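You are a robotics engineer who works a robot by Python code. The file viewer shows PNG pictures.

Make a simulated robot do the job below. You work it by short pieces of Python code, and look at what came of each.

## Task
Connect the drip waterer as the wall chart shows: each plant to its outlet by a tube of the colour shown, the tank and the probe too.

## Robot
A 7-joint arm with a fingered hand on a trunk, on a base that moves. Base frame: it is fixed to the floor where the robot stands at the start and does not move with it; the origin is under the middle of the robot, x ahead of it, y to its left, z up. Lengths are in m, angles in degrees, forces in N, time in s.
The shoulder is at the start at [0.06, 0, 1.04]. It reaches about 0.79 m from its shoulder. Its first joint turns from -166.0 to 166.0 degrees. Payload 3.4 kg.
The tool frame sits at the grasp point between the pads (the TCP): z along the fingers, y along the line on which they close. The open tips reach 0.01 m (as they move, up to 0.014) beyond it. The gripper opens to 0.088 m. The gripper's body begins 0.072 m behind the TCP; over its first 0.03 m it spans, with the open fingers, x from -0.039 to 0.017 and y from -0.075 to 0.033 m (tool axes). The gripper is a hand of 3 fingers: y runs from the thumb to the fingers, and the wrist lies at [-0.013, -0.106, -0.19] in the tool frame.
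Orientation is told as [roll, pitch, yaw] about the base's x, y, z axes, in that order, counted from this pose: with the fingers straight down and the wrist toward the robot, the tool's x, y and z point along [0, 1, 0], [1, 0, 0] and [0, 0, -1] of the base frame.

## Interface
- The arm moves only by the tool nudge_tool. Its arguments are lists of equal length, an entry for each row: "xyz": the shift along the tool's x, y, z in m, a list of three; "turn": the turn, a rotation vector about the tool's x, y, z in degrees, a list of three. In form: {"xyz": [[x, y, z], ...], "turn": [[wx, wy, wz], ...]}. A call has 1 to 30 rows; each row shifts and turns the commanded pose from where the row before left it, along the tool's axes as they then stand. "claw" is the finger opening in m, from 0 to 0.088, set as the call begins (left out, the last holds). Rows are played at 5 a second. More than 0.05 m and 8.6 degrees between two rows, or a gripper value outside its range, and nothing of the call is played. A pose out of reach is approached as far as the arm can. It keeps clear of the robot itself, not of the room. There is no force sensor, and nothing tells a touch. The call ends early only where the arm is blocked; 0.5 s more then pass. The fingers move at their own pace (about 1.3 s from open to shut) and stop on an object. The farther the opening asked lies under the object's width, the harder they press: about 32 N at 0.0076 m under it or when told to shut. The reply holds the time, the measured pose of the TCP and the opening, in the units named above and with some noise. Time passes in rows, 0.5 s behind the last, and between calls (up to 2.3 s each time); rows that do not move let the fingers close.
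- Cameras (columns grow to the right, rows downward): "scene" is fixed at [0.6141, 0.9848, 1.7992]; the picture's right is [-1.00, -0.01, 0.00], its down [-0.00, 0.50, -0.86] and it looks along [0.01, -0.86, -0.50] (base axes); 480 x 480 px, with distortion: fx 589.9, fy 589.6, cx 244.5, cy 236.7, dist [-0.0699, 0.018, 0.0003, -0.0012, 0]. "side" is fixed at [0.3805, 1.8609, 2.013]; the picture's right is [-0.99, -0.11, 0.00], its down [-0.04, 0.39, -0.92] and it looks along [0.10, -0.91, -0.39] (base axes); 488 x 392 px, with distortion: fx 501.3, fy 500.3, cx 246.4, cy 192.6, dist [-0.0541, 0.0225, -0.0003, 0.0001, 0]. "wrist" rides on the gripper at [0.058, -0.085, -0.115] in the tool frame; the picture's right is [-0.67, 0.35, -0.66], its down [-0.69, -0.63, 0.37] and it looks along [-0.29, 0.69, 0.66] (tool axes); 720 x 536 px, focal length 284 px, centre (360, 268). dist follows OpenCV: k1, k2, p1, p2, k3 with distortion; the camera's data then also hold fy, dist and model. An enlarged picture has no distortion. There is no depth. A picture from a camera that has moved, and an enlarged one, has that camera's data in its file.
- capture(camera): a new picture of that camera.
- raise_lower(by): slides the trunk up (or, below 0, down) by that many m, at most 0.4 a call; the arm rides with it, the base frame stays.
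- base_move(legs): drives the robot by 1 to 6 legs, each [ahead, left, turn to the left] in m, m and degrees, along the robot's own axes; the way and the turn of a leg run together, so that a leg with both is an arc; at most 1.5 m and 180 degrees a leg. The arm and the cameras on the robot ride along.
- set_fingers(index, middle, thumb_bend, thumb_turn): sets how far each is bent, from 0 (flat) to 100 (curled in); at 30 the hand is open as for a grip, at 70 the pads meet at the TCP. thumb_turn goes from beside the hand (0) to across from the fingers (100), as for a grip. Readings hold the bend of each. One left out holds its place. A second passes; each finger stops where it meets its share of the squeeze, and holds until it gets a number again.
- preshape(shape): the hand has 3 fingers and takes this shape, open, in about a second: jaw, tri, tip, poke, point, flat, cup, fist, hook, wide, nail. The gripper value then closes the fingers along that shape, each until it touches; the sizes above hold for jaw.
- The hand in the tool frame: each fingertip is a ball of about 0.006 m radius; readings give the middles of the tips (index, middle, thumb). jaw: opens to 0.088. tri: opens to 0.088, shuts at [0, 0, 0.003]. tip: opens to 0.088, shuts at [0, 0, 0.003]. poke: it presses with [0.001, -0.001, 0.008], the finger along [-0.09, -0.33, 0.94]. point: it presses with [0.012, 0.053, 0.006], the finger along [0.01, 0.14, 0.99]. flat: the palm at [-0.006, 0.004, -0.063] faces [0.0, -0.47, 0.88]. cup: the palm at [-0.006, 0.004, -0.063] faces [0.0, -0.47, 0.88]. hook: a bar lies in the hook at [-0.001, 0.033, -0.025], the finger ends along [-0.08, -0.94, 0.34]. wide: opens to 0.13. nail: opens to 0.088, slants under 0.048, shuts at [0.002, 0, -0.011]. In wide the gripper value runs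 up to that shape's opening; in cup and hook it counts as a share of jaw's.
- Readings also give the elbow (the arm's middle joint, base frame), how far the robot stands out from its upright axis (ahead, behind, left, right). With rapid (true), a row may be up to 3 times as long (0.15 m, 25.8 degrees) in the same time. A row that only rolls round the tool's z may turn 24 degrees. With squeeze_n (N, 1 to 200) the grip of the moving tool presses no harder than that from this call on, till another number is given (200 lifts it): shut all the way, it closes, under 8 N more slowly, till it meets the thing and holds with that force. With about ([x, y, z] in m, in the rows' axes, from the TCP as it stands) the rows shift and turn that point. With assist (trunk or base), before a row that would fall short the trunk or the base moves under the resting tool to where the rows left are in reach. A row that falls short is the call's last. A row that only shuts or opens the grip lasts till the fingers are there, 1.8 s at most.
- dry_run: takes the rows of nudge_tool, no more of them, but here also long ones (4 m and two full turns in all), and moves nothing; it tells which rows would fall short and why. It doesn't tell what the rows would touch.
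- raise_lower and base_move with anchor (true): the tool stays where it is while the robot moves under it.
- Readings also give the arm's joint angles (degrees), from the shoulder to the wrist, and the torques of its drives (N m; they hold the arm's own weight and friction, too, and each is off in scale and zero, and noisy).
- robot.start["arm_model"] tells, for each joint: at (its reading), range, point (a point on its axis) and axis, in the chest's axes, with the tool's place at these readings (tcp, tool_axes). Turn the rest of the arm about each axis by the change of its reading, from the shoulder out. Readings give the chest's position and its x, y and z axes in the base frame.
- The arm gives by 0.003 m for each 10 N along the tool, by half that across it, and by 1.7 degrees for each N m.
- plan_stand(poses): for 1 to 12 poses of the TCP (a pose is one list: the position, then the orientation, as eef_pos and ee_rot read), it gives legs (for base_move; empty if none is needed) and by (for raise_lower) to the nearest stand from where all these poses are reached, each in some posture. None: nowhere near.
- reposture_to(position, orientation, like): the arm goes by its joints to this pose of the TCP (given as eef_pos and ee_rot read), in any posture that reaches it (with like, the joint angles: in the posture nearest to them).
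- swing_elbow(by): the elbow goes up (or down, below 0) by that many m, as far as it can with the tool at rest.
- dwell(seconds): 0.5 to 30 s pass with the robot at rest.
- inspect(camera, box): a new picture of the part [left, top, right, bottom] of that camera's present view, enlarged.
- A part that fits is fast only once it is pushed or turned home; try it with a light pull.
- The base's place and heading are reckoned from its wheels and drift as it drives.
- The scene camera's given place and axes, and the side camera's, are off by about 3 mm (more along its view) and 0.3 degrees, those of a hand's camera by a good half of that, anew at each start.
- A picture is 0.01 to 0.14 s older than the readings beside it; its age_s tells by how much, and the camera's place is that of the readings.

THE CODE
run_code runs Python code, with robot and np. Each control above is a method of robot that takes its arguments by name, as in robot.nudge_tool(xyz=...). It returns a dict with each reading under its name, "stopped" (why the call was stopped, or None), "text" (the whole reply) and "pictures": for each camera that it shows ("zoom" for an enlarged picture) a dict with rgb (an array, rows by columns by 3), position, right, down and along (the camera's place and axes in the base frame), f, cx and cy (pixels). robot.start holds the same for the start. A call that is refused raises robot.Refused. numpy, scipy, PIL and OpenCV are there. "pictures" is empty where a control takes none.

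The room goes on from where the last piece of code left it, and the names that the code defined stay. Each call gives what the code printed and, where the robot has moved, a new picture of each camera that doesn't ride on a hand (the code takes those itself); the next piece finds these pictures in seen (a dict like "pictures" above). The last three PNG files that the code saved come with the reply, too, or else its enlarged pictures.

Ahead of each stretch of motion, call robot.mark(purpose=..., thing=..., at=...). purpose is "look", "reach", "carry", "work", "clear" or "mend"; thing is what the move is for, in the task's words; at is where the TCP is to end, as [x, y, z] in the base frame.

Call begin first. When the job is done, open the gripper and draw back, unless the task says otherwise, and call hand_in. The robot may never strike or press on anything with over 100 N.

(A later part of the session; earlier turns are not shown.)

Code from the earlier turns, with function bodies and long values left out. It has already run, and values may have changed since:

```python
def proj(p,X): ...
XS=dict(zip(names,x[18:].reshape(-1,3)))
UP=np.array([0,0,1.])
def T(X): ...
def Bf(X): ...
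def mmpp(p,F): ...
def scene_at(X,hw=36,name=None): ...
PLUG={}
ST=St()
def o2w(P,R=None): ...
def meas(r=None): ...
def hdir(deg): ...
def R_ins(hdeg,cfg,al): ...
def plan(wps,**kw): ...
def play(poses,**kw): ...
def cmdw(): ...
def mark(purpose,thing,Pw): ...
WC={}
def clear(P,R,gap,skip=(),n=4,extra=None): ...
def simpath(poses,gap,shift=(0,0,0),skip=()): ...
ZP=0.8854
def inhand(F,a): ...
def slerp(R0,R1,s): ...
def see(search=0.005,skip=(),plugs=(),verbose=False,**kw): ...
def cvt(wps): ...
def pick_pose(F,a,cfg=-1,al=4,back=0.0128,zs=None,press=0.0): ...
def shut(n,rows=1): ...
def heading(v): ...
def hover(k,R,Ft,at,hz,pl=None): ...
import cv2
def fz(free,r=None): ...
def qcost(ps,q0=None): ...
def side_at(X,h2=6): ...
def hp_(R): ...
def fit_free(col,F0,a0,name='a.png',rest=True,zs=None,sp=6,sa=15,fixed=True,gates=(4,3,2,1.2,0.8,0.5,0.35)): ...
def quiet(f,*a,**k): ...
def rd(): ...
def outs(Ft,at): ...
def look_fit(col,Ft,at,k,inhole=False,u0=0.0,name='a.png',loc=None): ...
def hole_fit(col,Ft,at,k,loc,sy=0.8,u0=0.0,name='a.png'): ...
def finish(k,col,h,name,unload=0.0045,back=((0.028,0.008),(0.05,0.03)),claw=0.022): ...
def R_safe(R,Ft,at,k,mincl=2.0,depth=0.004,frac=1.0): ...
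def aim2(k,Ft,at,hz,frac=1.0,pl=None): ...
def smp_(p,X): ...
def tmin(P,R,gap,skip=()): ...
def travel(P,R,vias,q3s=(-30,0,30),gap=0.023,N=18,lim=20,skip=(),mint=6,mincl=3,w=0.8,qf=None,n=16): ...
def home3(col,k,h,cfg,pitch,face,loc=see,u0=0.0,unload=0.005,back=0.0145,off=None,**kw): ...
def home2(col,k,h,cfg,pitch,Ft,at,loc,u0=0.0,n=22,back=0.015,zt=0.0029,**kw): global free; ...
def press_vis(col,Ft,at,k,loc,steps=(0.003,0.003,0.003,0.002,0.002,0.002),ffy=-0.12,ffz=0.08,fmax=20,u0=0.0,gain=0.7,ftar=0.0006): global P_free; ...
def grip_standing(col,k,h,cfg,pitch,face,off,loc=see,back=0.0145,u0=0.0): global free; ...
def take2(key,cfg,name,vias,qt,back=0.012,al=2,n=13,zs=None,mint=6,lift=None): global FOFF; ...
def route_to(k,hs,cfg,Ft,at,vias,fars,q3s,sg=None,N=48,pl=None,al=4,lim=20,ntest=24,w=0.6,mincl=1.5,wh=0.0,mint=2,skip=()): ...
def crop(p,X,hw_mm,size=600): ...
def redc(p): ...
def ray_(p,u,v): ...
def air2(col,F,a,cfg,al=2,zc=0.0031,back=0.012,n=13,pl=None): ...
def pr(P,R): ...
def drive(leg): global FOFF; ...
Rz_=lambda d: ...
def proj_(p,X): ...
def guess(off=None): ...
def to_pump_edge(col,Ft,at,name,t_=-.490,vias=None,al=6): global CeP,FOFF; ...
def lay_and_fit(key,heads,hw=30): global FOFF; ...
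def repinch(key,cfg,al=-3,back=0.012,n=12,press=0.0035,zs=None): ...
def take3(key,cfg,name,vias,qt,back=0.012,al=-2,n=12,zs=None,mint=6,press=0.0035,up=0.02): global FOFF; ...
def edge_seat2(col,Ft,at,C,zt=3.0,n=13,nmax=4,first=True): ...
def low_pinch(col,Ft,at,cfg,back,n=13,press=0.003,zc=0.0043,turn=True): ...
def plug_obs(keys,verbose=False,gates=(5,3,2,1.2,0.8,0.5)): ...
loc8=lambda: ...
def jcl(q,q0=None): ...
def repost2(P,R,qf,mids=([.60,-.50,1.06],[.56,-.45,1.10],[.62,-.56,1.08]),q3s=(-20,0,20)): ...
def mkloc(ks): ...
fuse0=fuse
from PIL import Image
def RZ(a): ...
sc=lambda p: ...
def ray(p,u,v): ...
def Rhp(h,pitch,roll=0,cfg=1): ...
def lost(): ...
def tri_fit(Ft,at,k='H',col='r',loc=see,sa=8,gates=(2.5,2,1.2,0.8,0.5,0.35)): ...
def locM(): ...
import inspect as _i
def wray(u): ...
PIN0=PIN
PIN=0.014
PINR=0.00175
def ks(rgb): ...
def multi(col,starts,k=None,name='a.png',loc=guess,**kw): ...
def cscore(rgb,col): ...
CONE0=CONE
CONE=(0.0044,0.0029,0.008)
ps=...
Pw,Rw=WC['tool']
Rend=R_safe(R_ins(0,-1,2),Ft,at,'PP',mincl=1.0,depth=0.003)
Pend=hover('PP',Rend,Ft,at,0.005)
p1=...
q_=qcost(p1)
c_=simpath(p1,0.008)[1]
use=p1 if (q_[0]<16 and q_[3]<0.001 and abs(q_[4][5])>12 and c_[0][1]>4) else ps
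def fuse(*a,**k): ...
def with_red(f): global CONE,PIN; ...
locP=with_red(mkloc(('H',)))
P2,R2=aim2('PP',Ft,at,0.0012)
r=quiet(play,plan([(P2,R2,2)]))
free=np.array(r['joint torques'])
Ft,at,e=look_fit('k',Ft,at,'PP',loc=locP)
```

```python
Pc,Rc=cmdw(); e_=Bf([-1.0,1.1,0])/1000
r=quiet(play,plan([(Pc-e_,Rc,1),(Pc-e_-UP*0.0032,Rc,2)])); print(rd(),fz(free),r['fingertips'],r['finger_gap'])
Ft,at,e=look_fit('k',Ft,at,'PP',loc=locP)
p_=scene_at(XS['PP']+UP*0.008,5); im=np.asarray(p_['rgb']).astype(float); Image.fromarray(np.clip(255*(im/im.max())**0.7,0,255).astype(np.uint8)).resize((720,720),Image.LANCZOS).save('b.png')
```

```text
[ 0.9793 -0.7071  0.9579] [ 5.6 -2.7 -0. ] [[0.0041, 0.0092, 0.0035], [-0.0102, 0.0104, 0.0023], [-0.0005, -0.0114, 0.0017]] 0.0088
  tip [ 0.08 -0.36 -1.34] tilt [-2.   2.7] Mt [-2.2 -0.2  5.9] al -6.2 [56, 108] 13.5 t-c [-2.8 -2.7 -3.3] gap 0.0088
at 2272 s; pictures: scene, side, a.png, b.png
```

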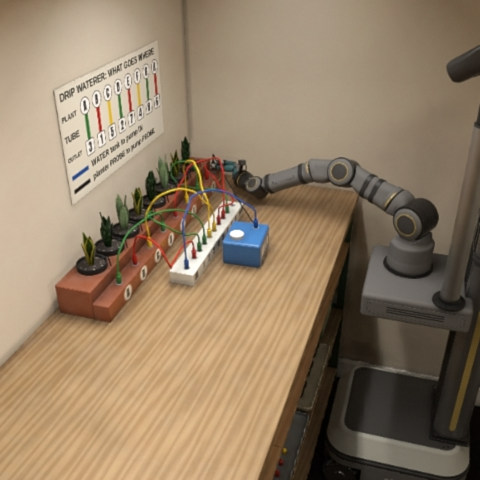

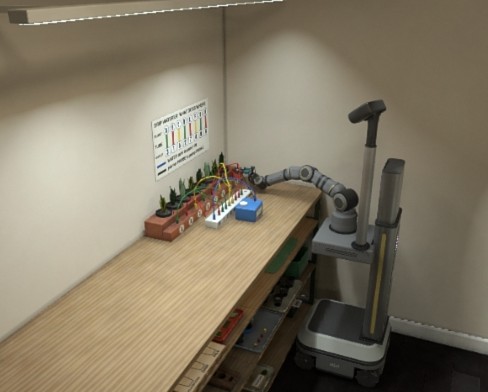

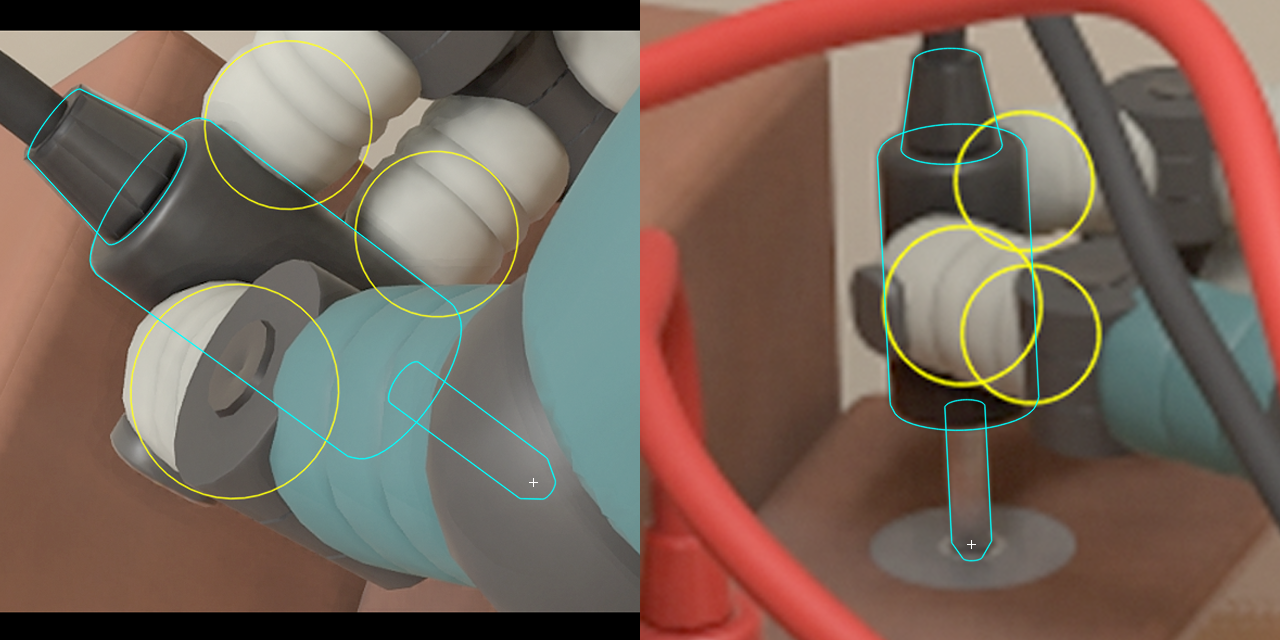

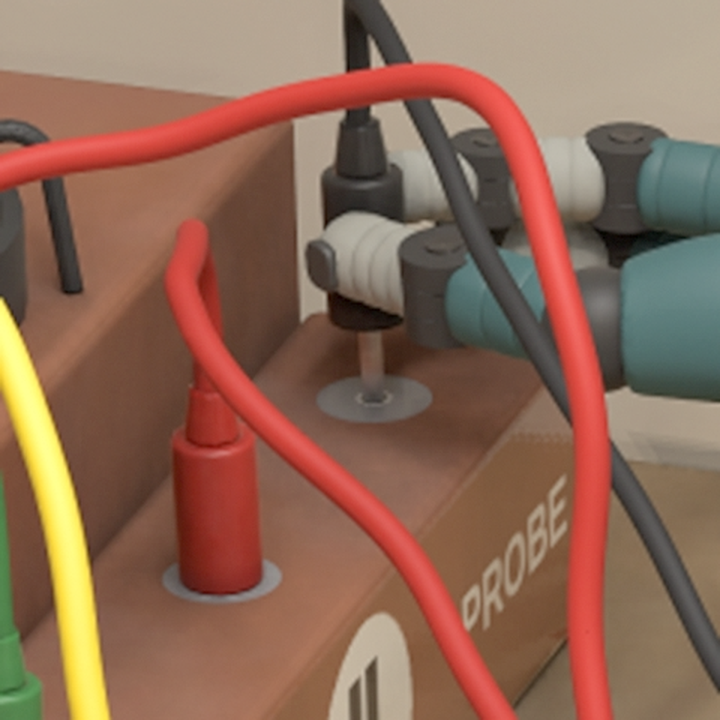

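```python
WC['spin']=False
Pc,Rc=cmdw(); r=quiet(play,plan([(Pc+Bf([0.0004,0,-0.004]),Rc,2)])); print(rd(),fz(free),r['fingertips'],r['finger_gap'])
Ft,at,a,face=hole_fit('k',Ft,at,'PP',locP)
if fz(free)[2]<5 and face>0.007:
    Pc,Rc=cmdw(); r=quiet(play,plan([(Pc+np.array([a[0],a[1],0])*0.012-UP*0.0035,Rc,2)])); print(rd(),fz(free),r['fingertips'],r['finger_gap']); Ft,at,a,face=hole_fit('k',Ft,at,'PP',locP)
print(hp_(o2w(*meas())[1]))
```

```text
[ 0.9789 -0.7073  0.9536] [ 0.1 -1.5  2.8] [[0.0047, 0.0093, 0.0025], [-0.0102, 0.0104, 0.0023], [0.0003, -0.0095, 0.0024]] 0.0091
   face 9.7 tilt [-1.9  2.2] Mt [-1.6 -0.5  5.5] al -6.2 [57, 65] 11.9
[ 0.9785 -0.7065  0.9522] [-0.8 -1.6  5. ] [[0.0047, 0.0093, 0.0025], [-0.0102, 0.0095, 0.0033], [0.0003, -0.0095, 0.0024]] 0.0091
   face 8.5 tilt [-0.5  1.5] Mt [-1.2 -0.5  5.4] al -4.9 [59, 62] 11.0
[0, -4, -5, -180]
at 2273 s; pictures: scene, side, a.png
```

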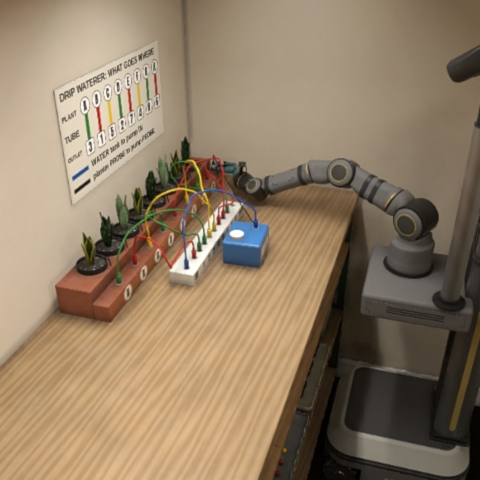

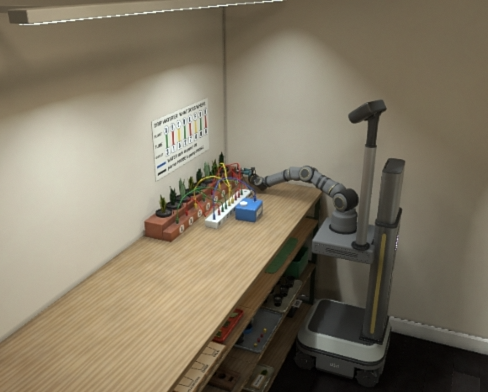

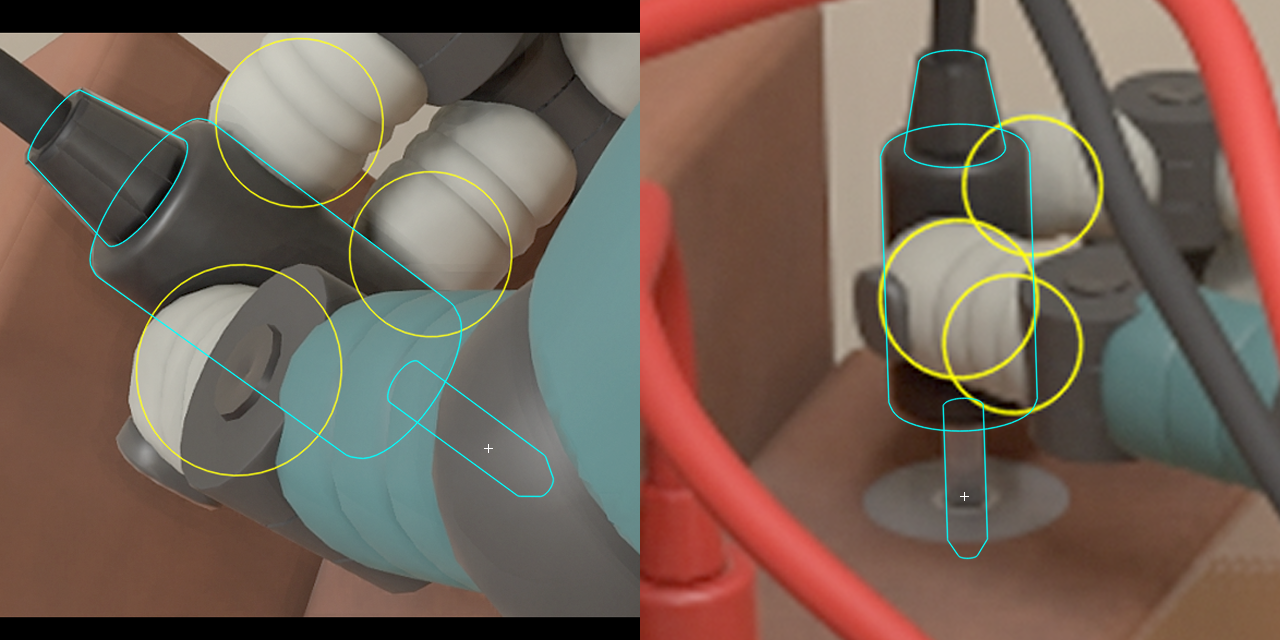

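```python
print(clear(*WC['tool'],0.008,n=4))
res_=home3('k','PP',-2,-1,10,.0085,loc=locP,unload=.003,back=.014,off=Bf([-.0028,-.0027,-.003]),steps=(0.004,0.003,0.003,0.003,0.002,0.002,0.002)); print(res_[2])
```

```text
[('mid-ledge', 1.2), ('mtip-ledge', 5.5), ('mid-rwall', 6.9), ('wrist-table', 8.0)]
  clear [('mid-ledge', 0.5), ('mtip-ledge', 0.9), ('mid-rwall', 7.1)]
  grip point [-1.3 -1.5  3. ] face [-0.1  0.4  8.3] tilt [-0.4 -3. ] [89, 29] 7.1 t-c [-2.8 -2.1 -3.9]
   face 8.9 tilt [ 1.9 -0.6] Mt [-5.2  0.1  3.9] al 12.2 [34, 21] 4.5
   zeff 2.6
   face 12.7 tilt [ 5.9 -6.3] Mt [-2.8 -1.4 -1.2] al 16.4 [46, 20] 9.2
grip going -2.1
0.01270457359247279
at 2280 s; pictures: scene, side, a.png
```

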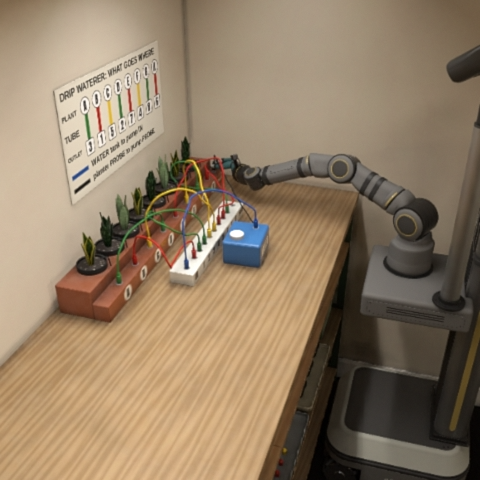

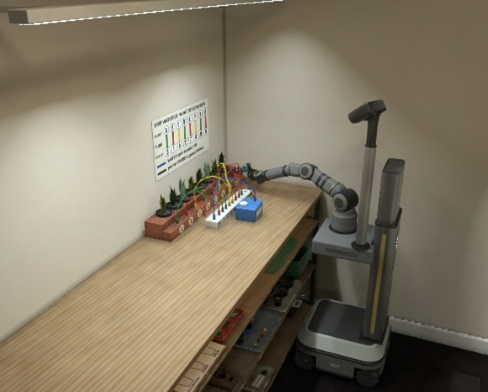

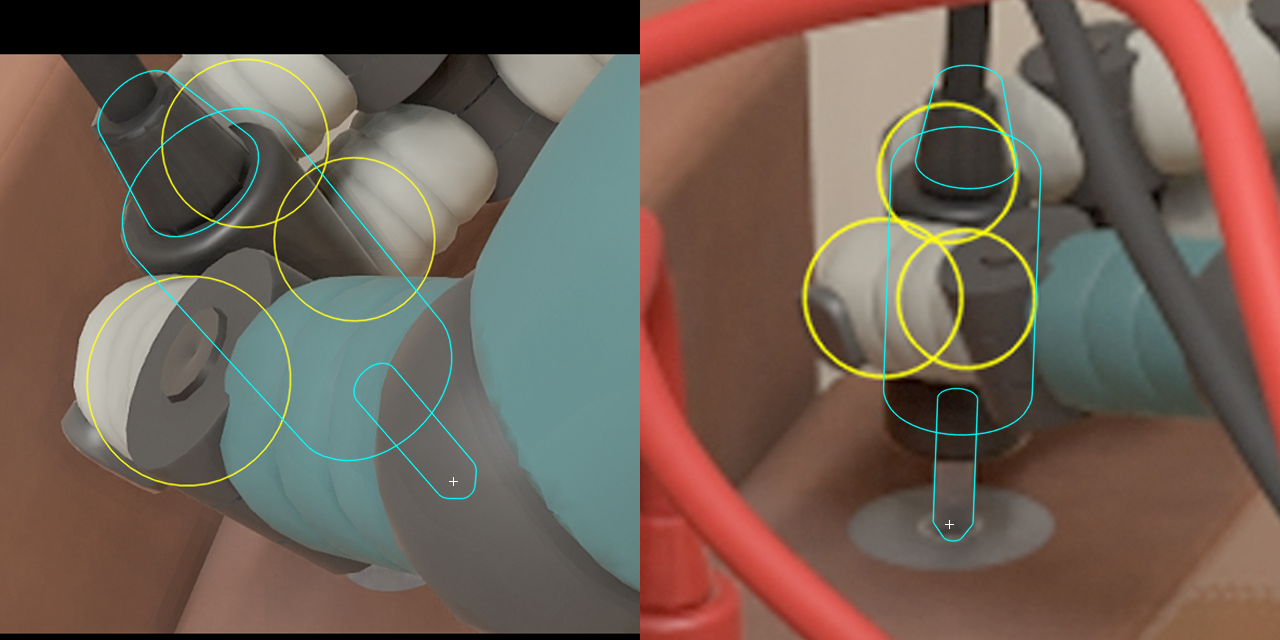

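```python
Pc,Rc=cmdw(); r=quiet(play,plan([(Pc,Rc,2),(Pc-hdir(-2)*0.0035,Rc,1.5)]),claw=0.018,squeeze_n=7); free=np.array(r['joint torques'])
quiet(locP); Ft,at=inhand(XS['PP']+UP*0.009,-UP); Ft,at=quiet(fuse,'k',Ft,at,k='PP',gates=(2.5,2,1.5,1.2,0.8,0.5,0.35),wpin=False,sy=3,sv=1.5,sa=3,inhole=True); Pw,Rw=WC['tool']
print('G',np.round((Ft-0.014*at)*1000,1),'face',np.round(T(Pw+Rw@Ft-XS['PP'])*1000,1),'tilt',np.round(np.degrees(T(Rw@at)[:2]),1),WC['ne'],'t-c',np.round(T(Pw-cmdw()[0])*1000,1),'t-m',np.round(T(Pw-o2w(*meas())[0])*1000,1))
```

```text
G [-2.1 -0.4  6.4] face [-0.7 -0.   8.6] tilt [ 2.7 -1.1] [82, 29] t-c [-3.6 -2.7 -3. ] t-m [-2.8 -2.7  0. ]
at 2282 s; pictures: scene, side, a.png
```

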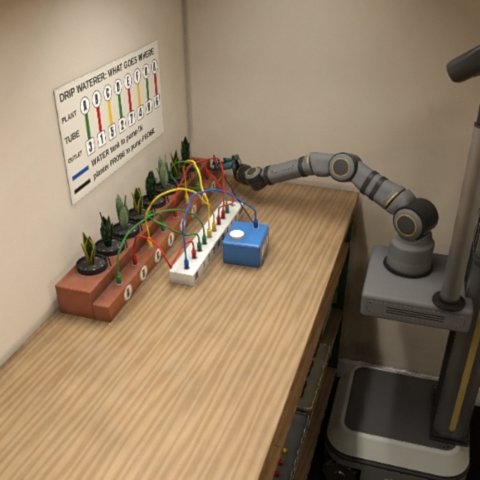

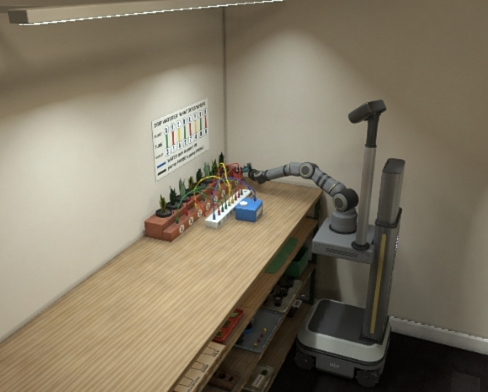

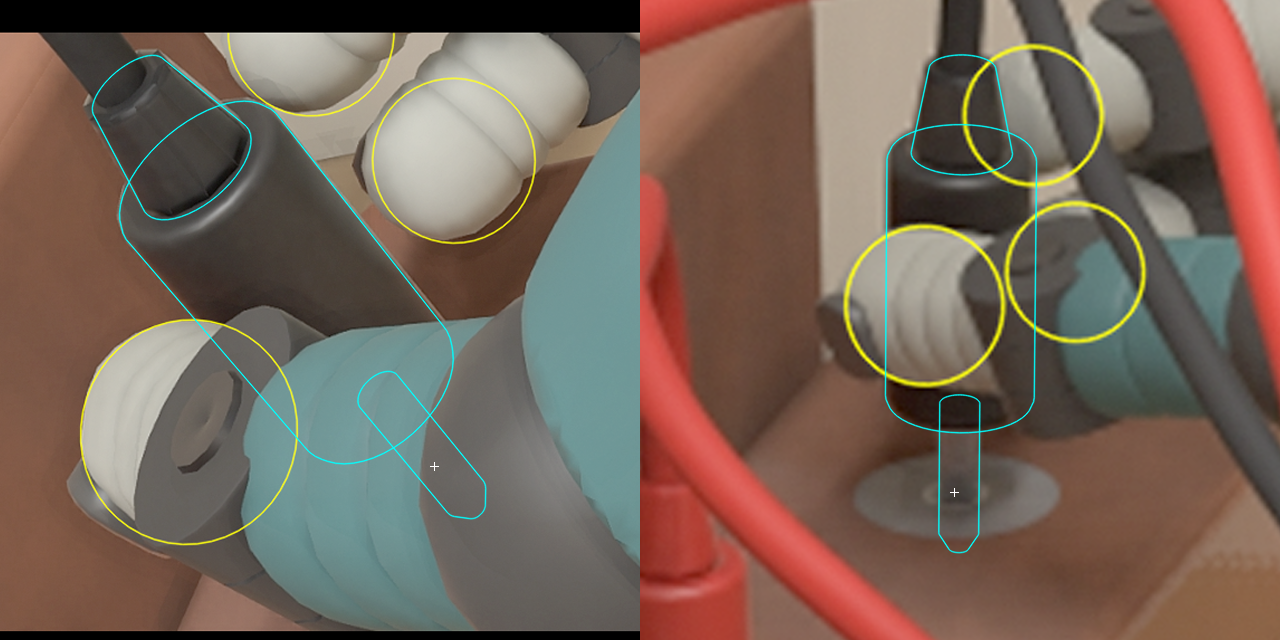

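```python
WC['sa']=4; Pw,Rw=WC['tool']; Fw,aw=Pw+Rw@Ft,Rw@at; Pc,Rc=cmdw()
r=quiet(play,plan([(Pc+hdir(-2)*0.0021-UP*0.0005,Rc,1.5)])); free=np.array(r['joint torques']); quiet(shut,8); quiet(shut,13); quiet(shut,18); print(ST.last['fingertips'],ST.last['finger_gap'])
quiet(locP); Ft,at=inhand(Fw,aw)
Ft,at,face=press_vis('k',Ft,at,'PP',locP,steps=(0.004,0.004,0.003,0.003,0.002,0.002,0.002))
```

```text
[[0.0049, 0.0092, 0.003], [-0.0084, 0.0097, 0.0031], [0.0, -0.0101, 0.0021]] 0.0074
   face 8.7 tilt [ 5.  -1.2] Mt [-3.8  0.1  3.6] al 15.3 [42, 30] 5.3
push 4.0 dz -2.5 [ 0.9808 -0.7046  0.954 ] force [-6.1  1.4  4.1] tip x [ 4.9 -8.4  0. ] pitch [11, 0] None
   face 8.3 tilt [ 3.3 -0.4] Mt [-3.  -0.1  3. ] al 14.4 [48, 36] 6.6
push 8.0 dz -2.9 [ 0.9818 -0.7046  0.9511] force [-8.1  1.8  5. ] tip x [ 6.2 -8.4  1.6] pitch [12, 0] None
   face 4.8 tilt [ 0.3 -0.9] Mt [-2.7  0.1  3.1] al 11.9 [40, 26] 4.1
push 11.0 dz -0.7 [ 0.9817 -0.7052  0.9504] force [-9.5  1.9  8.5] tip x [ 6.2 -8.   1.6] pitch [12, -1] None
   face 4.1 tilt [ 1.3 -0.7] Mt [-2.  -0.3  2.5] al 13.6 [44, 33] 5.0
push 14.0 dz -2.1 [ 0.9813 -0.7054  0.9483] force [-8.6  0.5 11.4] tip x [ 2.1 -9.7  1.6] pitch [12, 0] None
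   face 3.6 tilt [1.9 0.1] Mt [-2.2 -0.   2.2] al 14.4 [52, 47] 6.3
push 16.0 dz -2.8 [ 0.983  -0.7057  0.9455] force [-10.1   1.2   9.8] tip x [ 3.6 -8.1  1.6] pitch [13, -1] None
   face -1.9 tilt [ 1.  -1.3] Mt [-1.8 -0.3  2.3] al 14.0 [50, 41] 7.0
at 2290 s; pictures: scene, side, a.png
```

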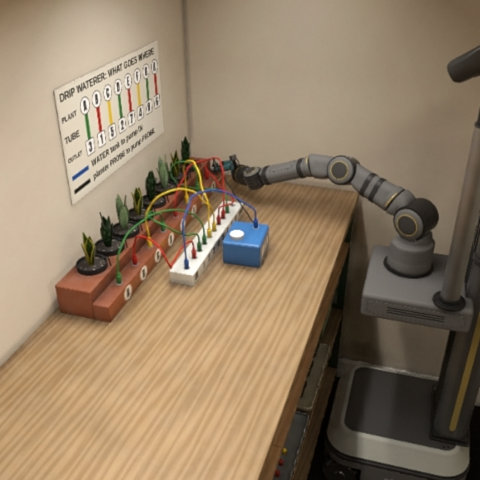

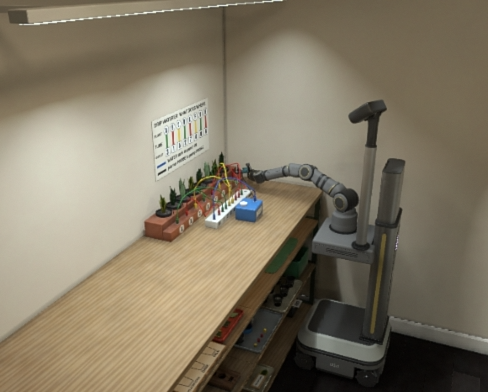

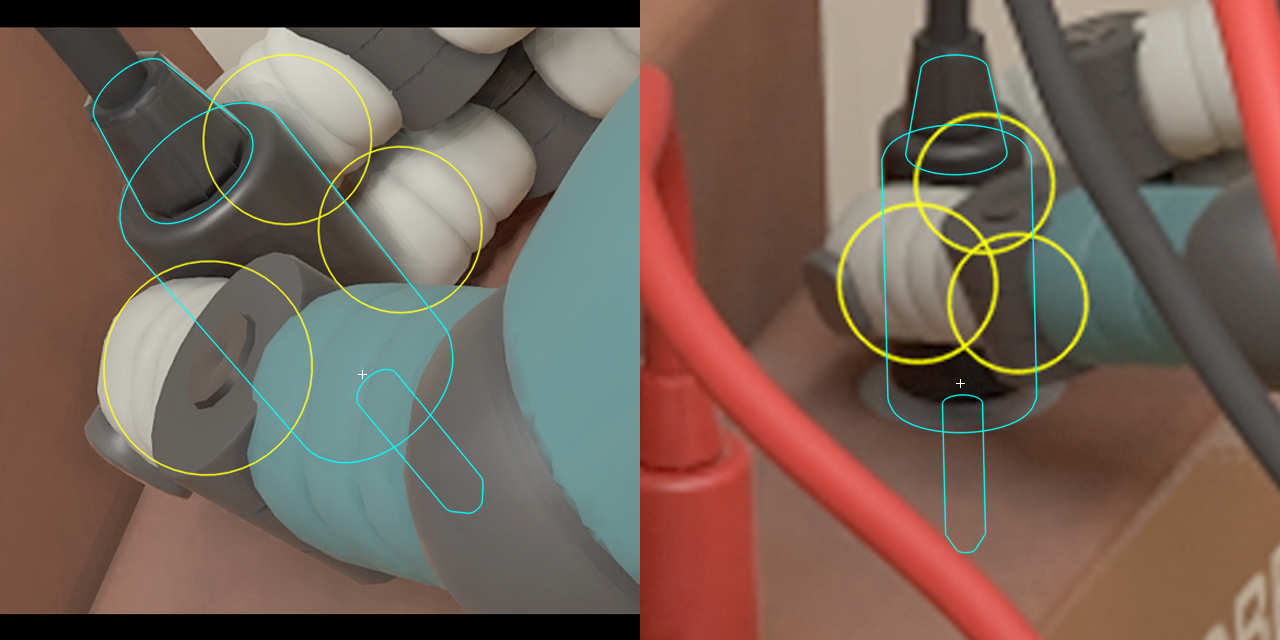

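```python
def closeup(X,name='b.png',hw=4):
    o=[]
    for p_ in (scene_at(X,hw*2),side_at(X,hw*2)):
        im=np.asarray(p_['rgb']).astype(float); u=proj(p_,X); k_=24/mmpp(p_,X); M_=np.array([[360/k_,0,360-u[0]*360/k_],[0,360/k_,360-u[1]*360/k_]])
        o.append(cv2.warpAffine(np.clip(255*(im/im.max())**0.65,0,255).astype(np.uint8),M_,(720,720),flags=cv2.INTER_CUBIC))
    Image.fromarray(np.hstack(o)).save(name)
closeup(XS['PP']+UP*0.008,'c.png')
Pc,Rc=cmdw(); z0=rd()[2]; r=quiet(play,plan([(Pc-UP*0.003-Rc[:,1]*0.0003,Rc,1.5)])); print(round((rd()[2]-z0)*1000,1),fz(free),r['fingertips'],r['finger_gap'])
closeup(XS['PP']+UP*0.008)
```

```text
-1.6 [-10.6   0.9  11.7] [[0.0036, 0.0088, 0.0031], [-0.0081, 0.0102, 0.0025], [0.0001, -0.0098, 0.0022]] 0.0073
at 2291 s; pictures: scene, side, c.png, b.png
```

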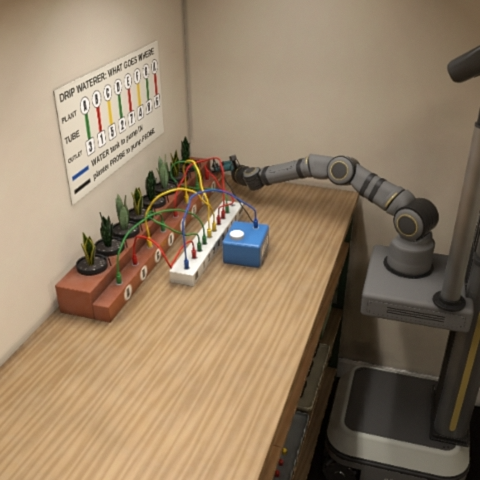

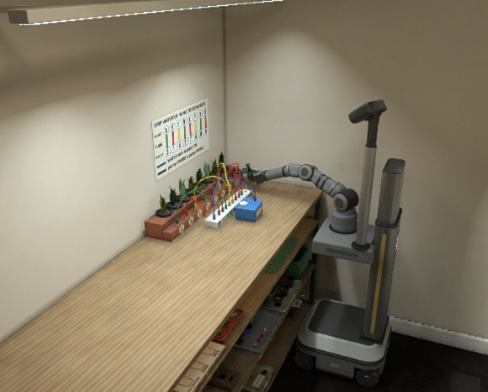

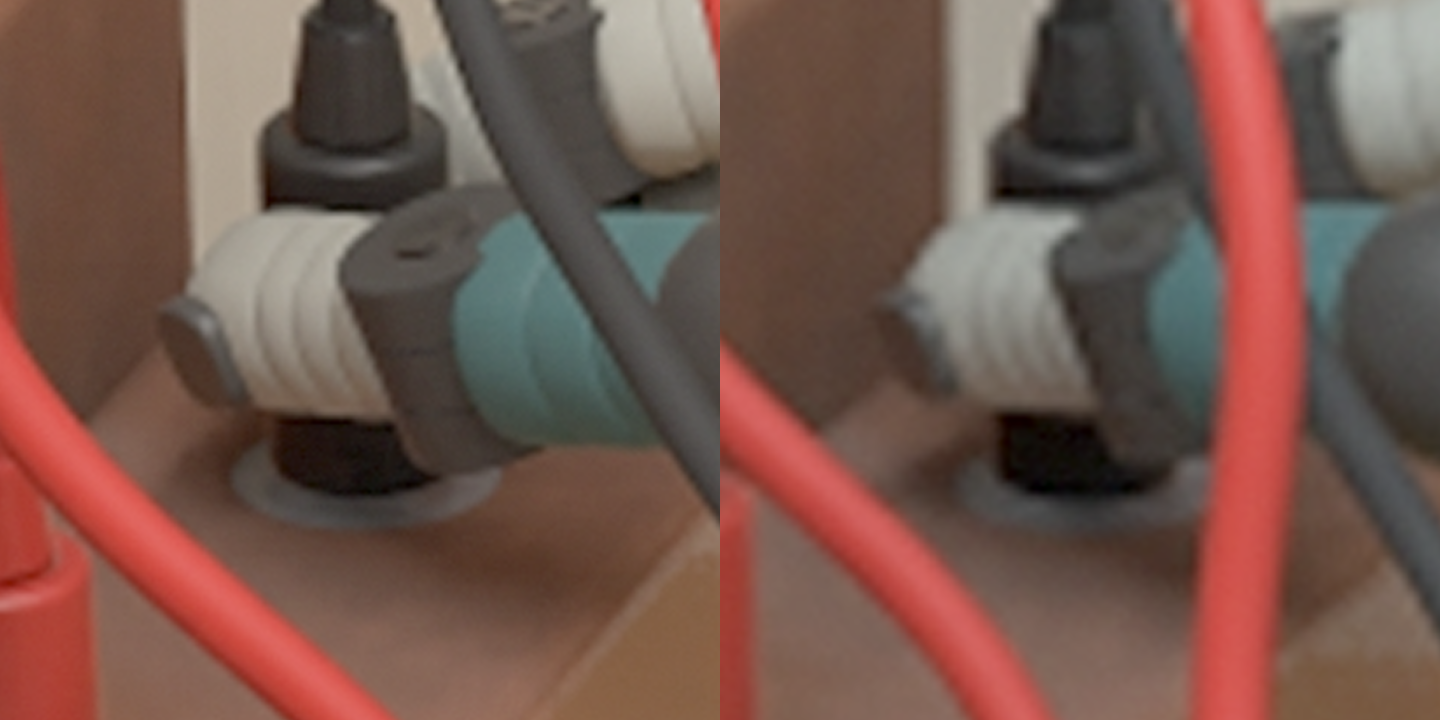

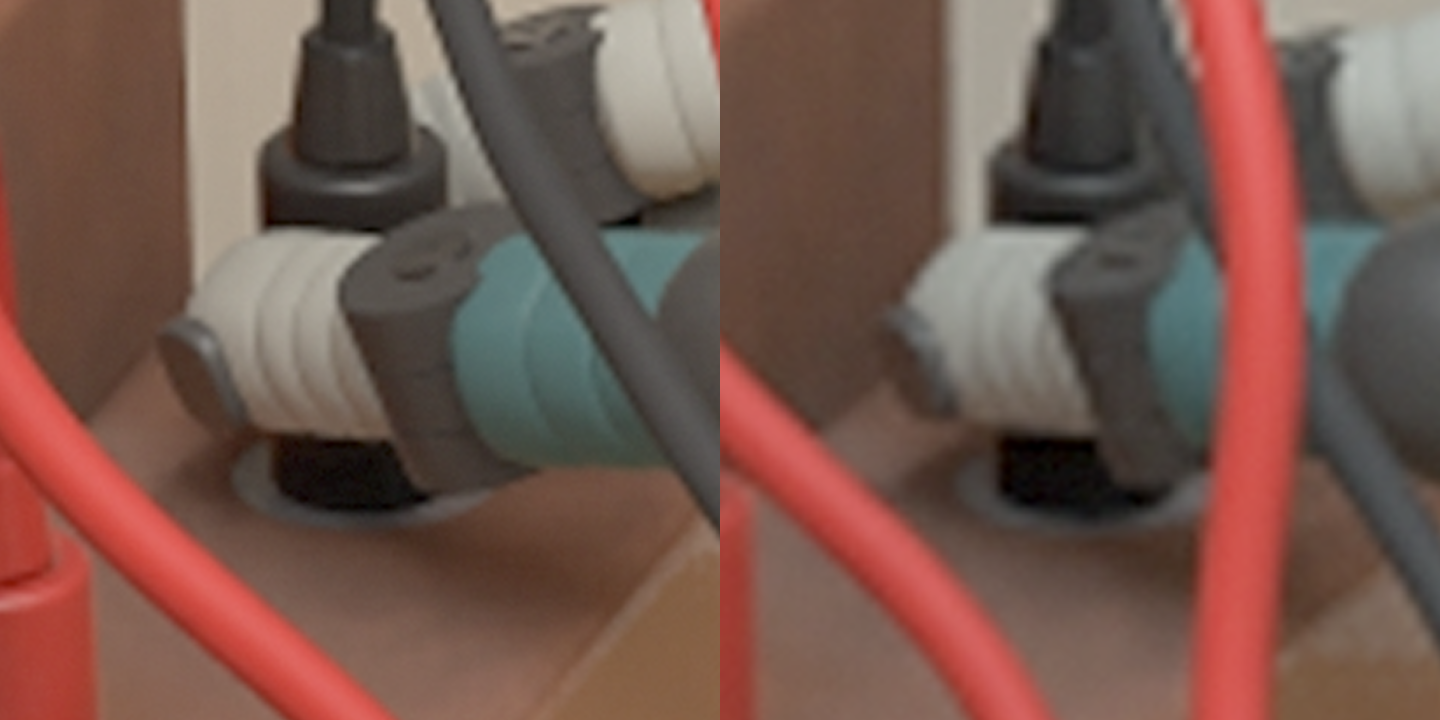

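```python
Pc,Rc=cmdw(); z0=rd()[2]; r=quiet(play,plan([(Pc-UP*0.002,Rc,1.5)])); print(round((rd()[2]-z0)*1000,1),fz(free)); closeup(XS['PP']+UP*0.008,'c.png')
FOFF=Bf([-.003,-.0027,-.003]); _=finish('PP','k',-2,'black plug in planter PROBE',unload=.010,back=((.028,.008),(.06,.02)))
closeup(XS['PP']+UP*0.008)
p_=scene_at(Bf([.8,-.5,.92]),70); Image.fromarray(p_['rgb']).resize((900,900)).save('a.png')
```

```text
-0.3 [-10.8   1.   15.4]
unloaded [-12.6   1.1   4. ] pull dz 0.9 [-6.3 -1.  -0.3]
PP face - socket [ 0.42  0.16 -1.89] tilt [0.1 0.1] [91] [0.06 0.34 0.19 0.6  0.52]
at 2297 s; pictures: scene, side, c.png, b.png, a.png
```

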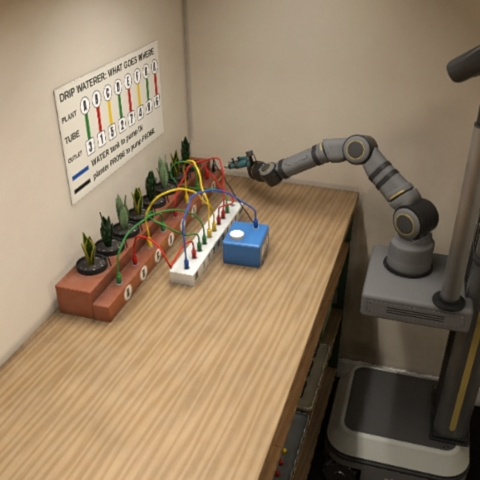

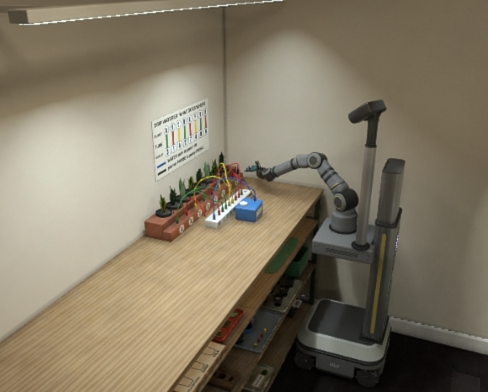

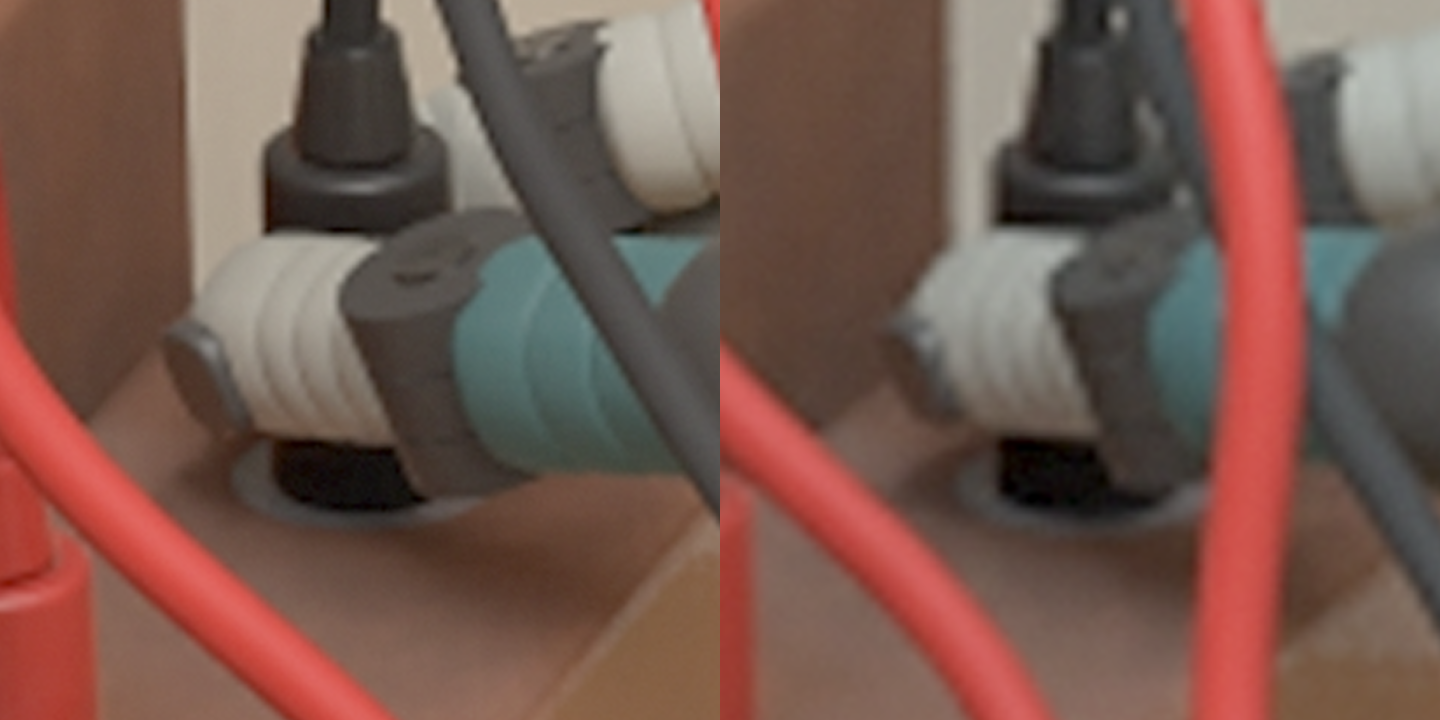

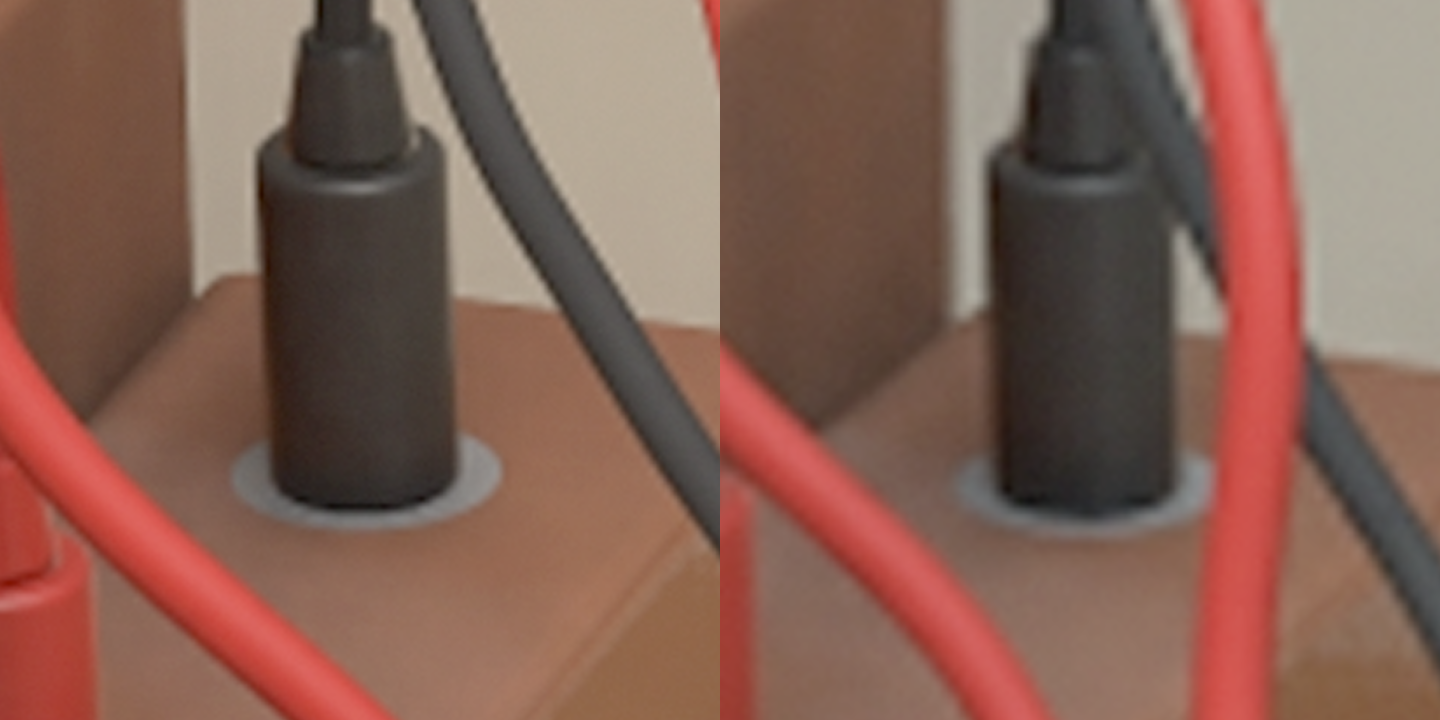

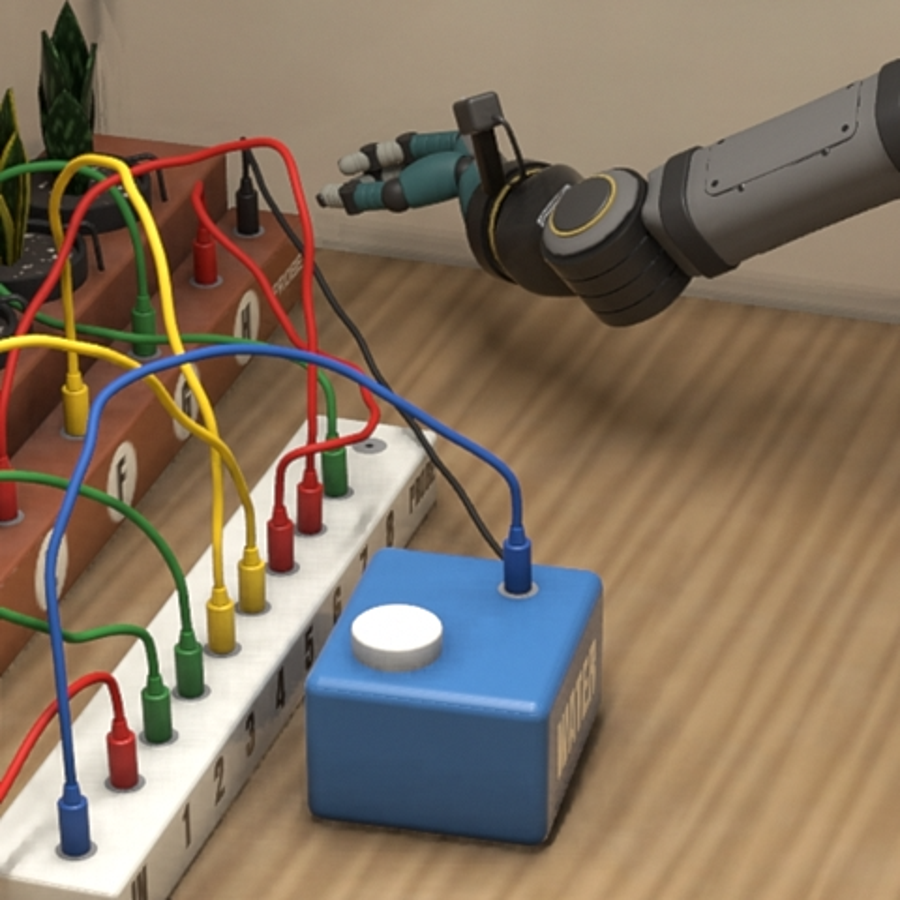

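```python
quiet(guess); Xg=Bf([.705,-.41,ZP]); Pk,Rk=pick_pose(Xg,hdir(122),cfg=1,al=4,back=0.012); Ph=Pk+Bf([0,-.02,.055])
ps=travel(Ph,Rk,[(0.3,Bf([.84,-.67,1.0])),(0.65,Bf([.73,-.55,.99]))],q3s=(-20,0,20),gap=0.022,N=12,mint=6,qf=lambda q:abs(q[4])<100)
if ps:
    mark('reach','other black probe plug',Pk); r=quiet(play,ps,claw=0.022,squeeze_n=20); print(r['stopped'],r['joint angles'],r['elbow']); quiet(see); FOFF=WC['tool'][0]-cmdw()[0]; print([o[0] for o in WC['obs']],np.round(T(FOFF)*1000,1))
    pw_=robot.capture(camera='wrist')['pictures']['wrist']; Image.fromarray(pw_['rgb']).save('a.png')
```

```text
[[29, 9, 20, 107, 36, 43, -63], [11, 8, 0, 107, 40, 45, -65], [-8, 9, -20, 107, 44, 46, -68]]
qcost (np.float64(6.090043550807954), np.float64(352.3111332773503), np.float64(0.1491399912984392), 8.591867214448939e-05, [20, 9, 11, 106, 37, 44, -62])
sim (22, [('mid-rwall', 11.7), ('index-rwall', 21.9), ('palm-rwall', 30.8), ('mtip-rwall', 35.4), ('mtip-table', 59.3)], [20, 9, 11, 106, 37, 44, -62], 0.0001)
tubes {'g3': ('mid', 190.4), 'y1': ('mid', 125.5), 'g1': ('index', 228.4), 'b1': ('index', 92.2), 'y2': ('mid', 146.9), 'r2': ('mid', 81.8), 'g2': ('mid', 82.3)}
None [20.8, 8.8, 11.6, 106.3, 36.6, 44.2, -62.5] [0.1899, -0.5304, 1.2336]
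[] [-1.9  0.6 -2.3]
at 2302 s; pictures: scene, side, a.png
```

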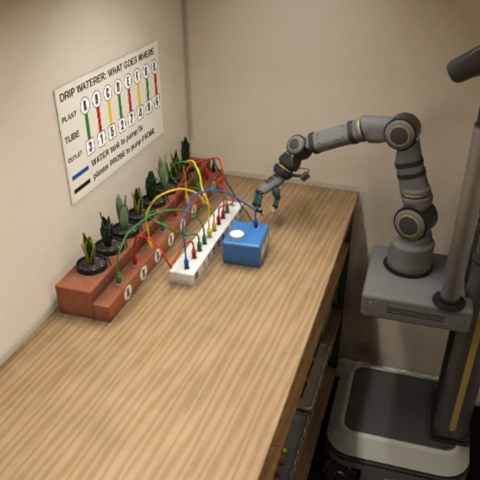

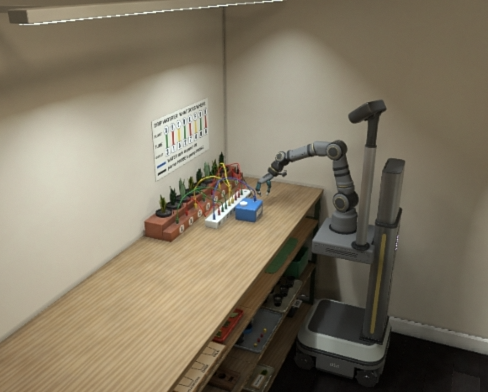

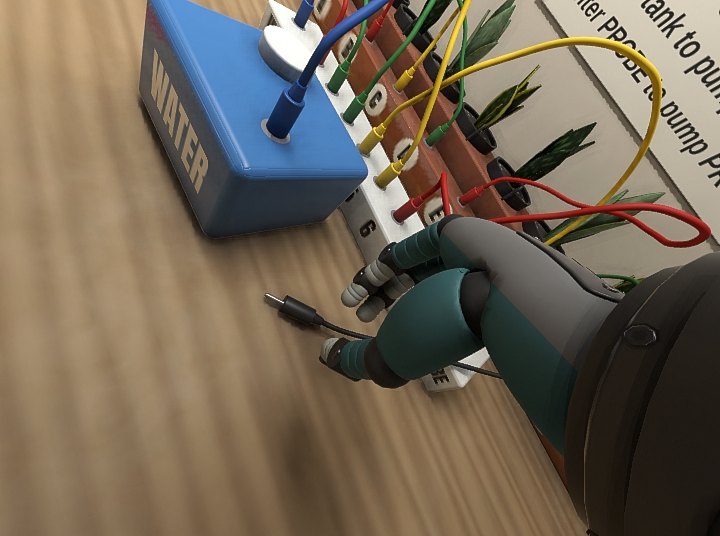

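```python
Pm,Rm=meas(); Pw,Rw=WC['tool']
def onplane(u,z):
    o,d=wray(u); return o+d*(z-o[2])/d[2]
Fq,Tq=onplane((283,306),ZP),onplane((316,319),ZP); a=(Fq-Tq)/np.linalg.norm(Fq-Tq); print(np.round(T(Fq),3),heading(a))
F,a=fit_free('k',Fq,a,fixed=False,name='b.png'); PLUG['ka']=(F,a)
Pk,Rk=pick_pose(F,a,cfg=1,al=4,back=0.012); print(clear(Pk,Rk,0.022,n=4),tmin(Pk,Rk,0.022)); Pc,Rc=cmdw()
p1=plan([(Pk-FOFF+UP*0.035,slerp(Rc,Rk,.8),2),(Pk-FOFF+UP*0.014,Rk,2)]); print(qcost(p1))
if WC['ne'][0]>50:
    r=quiet(play,p1); print(r['stopped'],r['joint angles']); quiet(guess); F,a=fit_free('k',F,a,fixed=False,name='c.png',sp=3,sa=6); PLUG['ka']=(F,a); Ft,at=inhand(F,a); print(np.round(Ft*1000,1),np.round(at,3))
```

```text
[ 0.712 -0.405  0.885] 140.57835402640222
[ 0.7139 -0.4023  0.8851] head 136.1 slope -0.0 [189] 15.1 [0.19 0.07 0.29 0.84 1.55]
[('mtip-table', 1.3), ('mid-table', 6.7), ('index-tank', 33.9), ('mid-tank', 39.8)] (71.2, 'b1', 'index')
(np.float64(3.9176782799461023), np.float64(37.96054388724756), np.float64(44.2), 9.448000069596034e-05, [21, 18, 15, 102, 39, 46, -77])
None [15.5, 18.2, 8.7, 102.1, 41.0, 47.1, -77.6]
[ 0.7132 -0.4021  0.8861] head 139.5 slope -1.7 [119] 9.8 [0.38 0.09 0.5  0.9  1.93]
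[ 9.5 -0.3 18.9] [ 0.997 -0.063  0.045]
at 2304 s; pictures: scene, side, b.png, c.png
```

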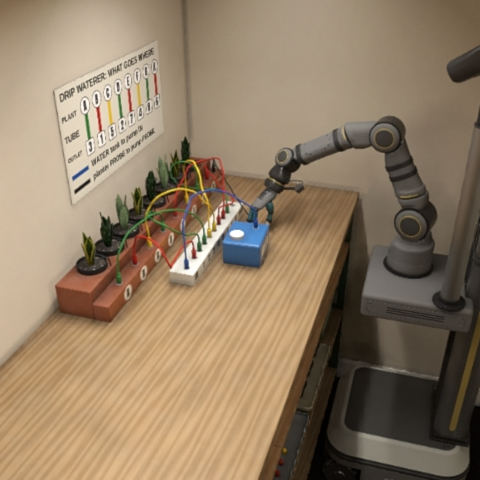

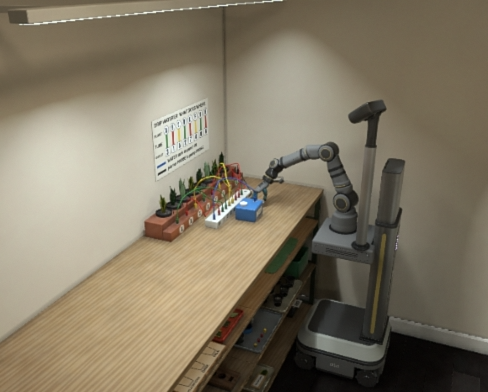

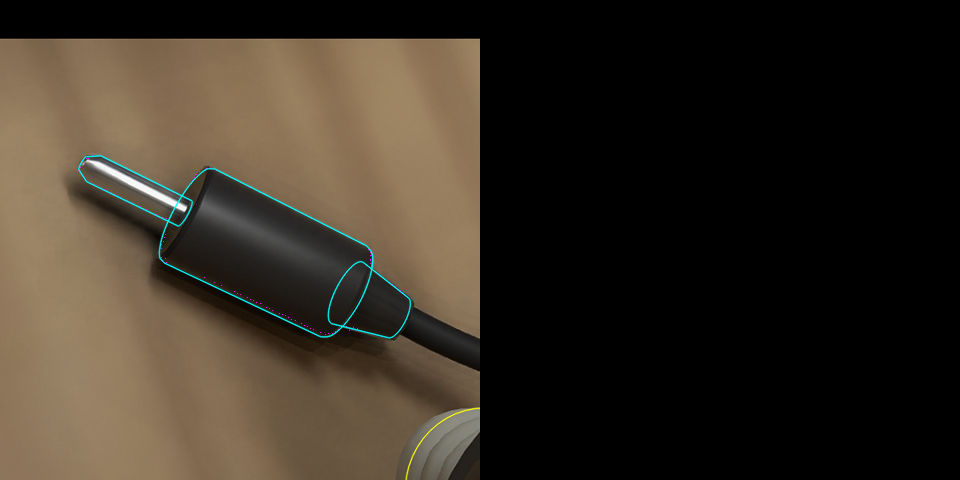

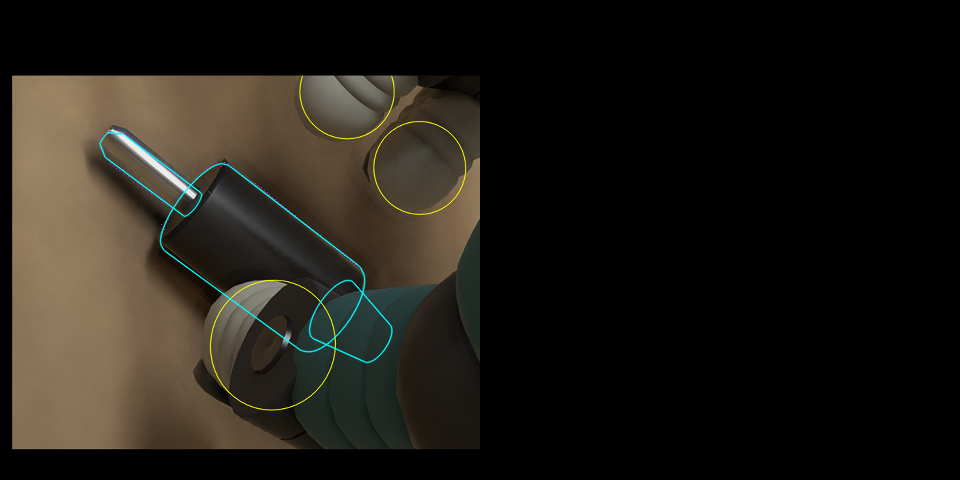

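```python
PINR=0.002; WC['sa']=8; at=np.array([0.997,-0.02,0.06]); at/=np.linalg.norm(at)
Ft,at,z_,al_=low_pinch('k',Ft,at,1,0.012,n=12,press=0.004,turn=False); print(ST.last['fingertips'],'mean out',round(outs(Ft,at),2))
```

```text
down [ 0.7227 -0.4085  0.8901] 2.2 -0.7 None
  t 2309.2 z 5.34 al -0.5 ay -0.0 face x 11.3 out [1.6 2.2 2.1] n [38, 0] gap 0.006
[[0.0054, 0.0092, 0.0037], [-0.0103, 0.0101, 0.0032], [-0.0003, -0.011, 0.0032]] mean out 2.02
at 2309 s; pictures: scene, side, a.png
```

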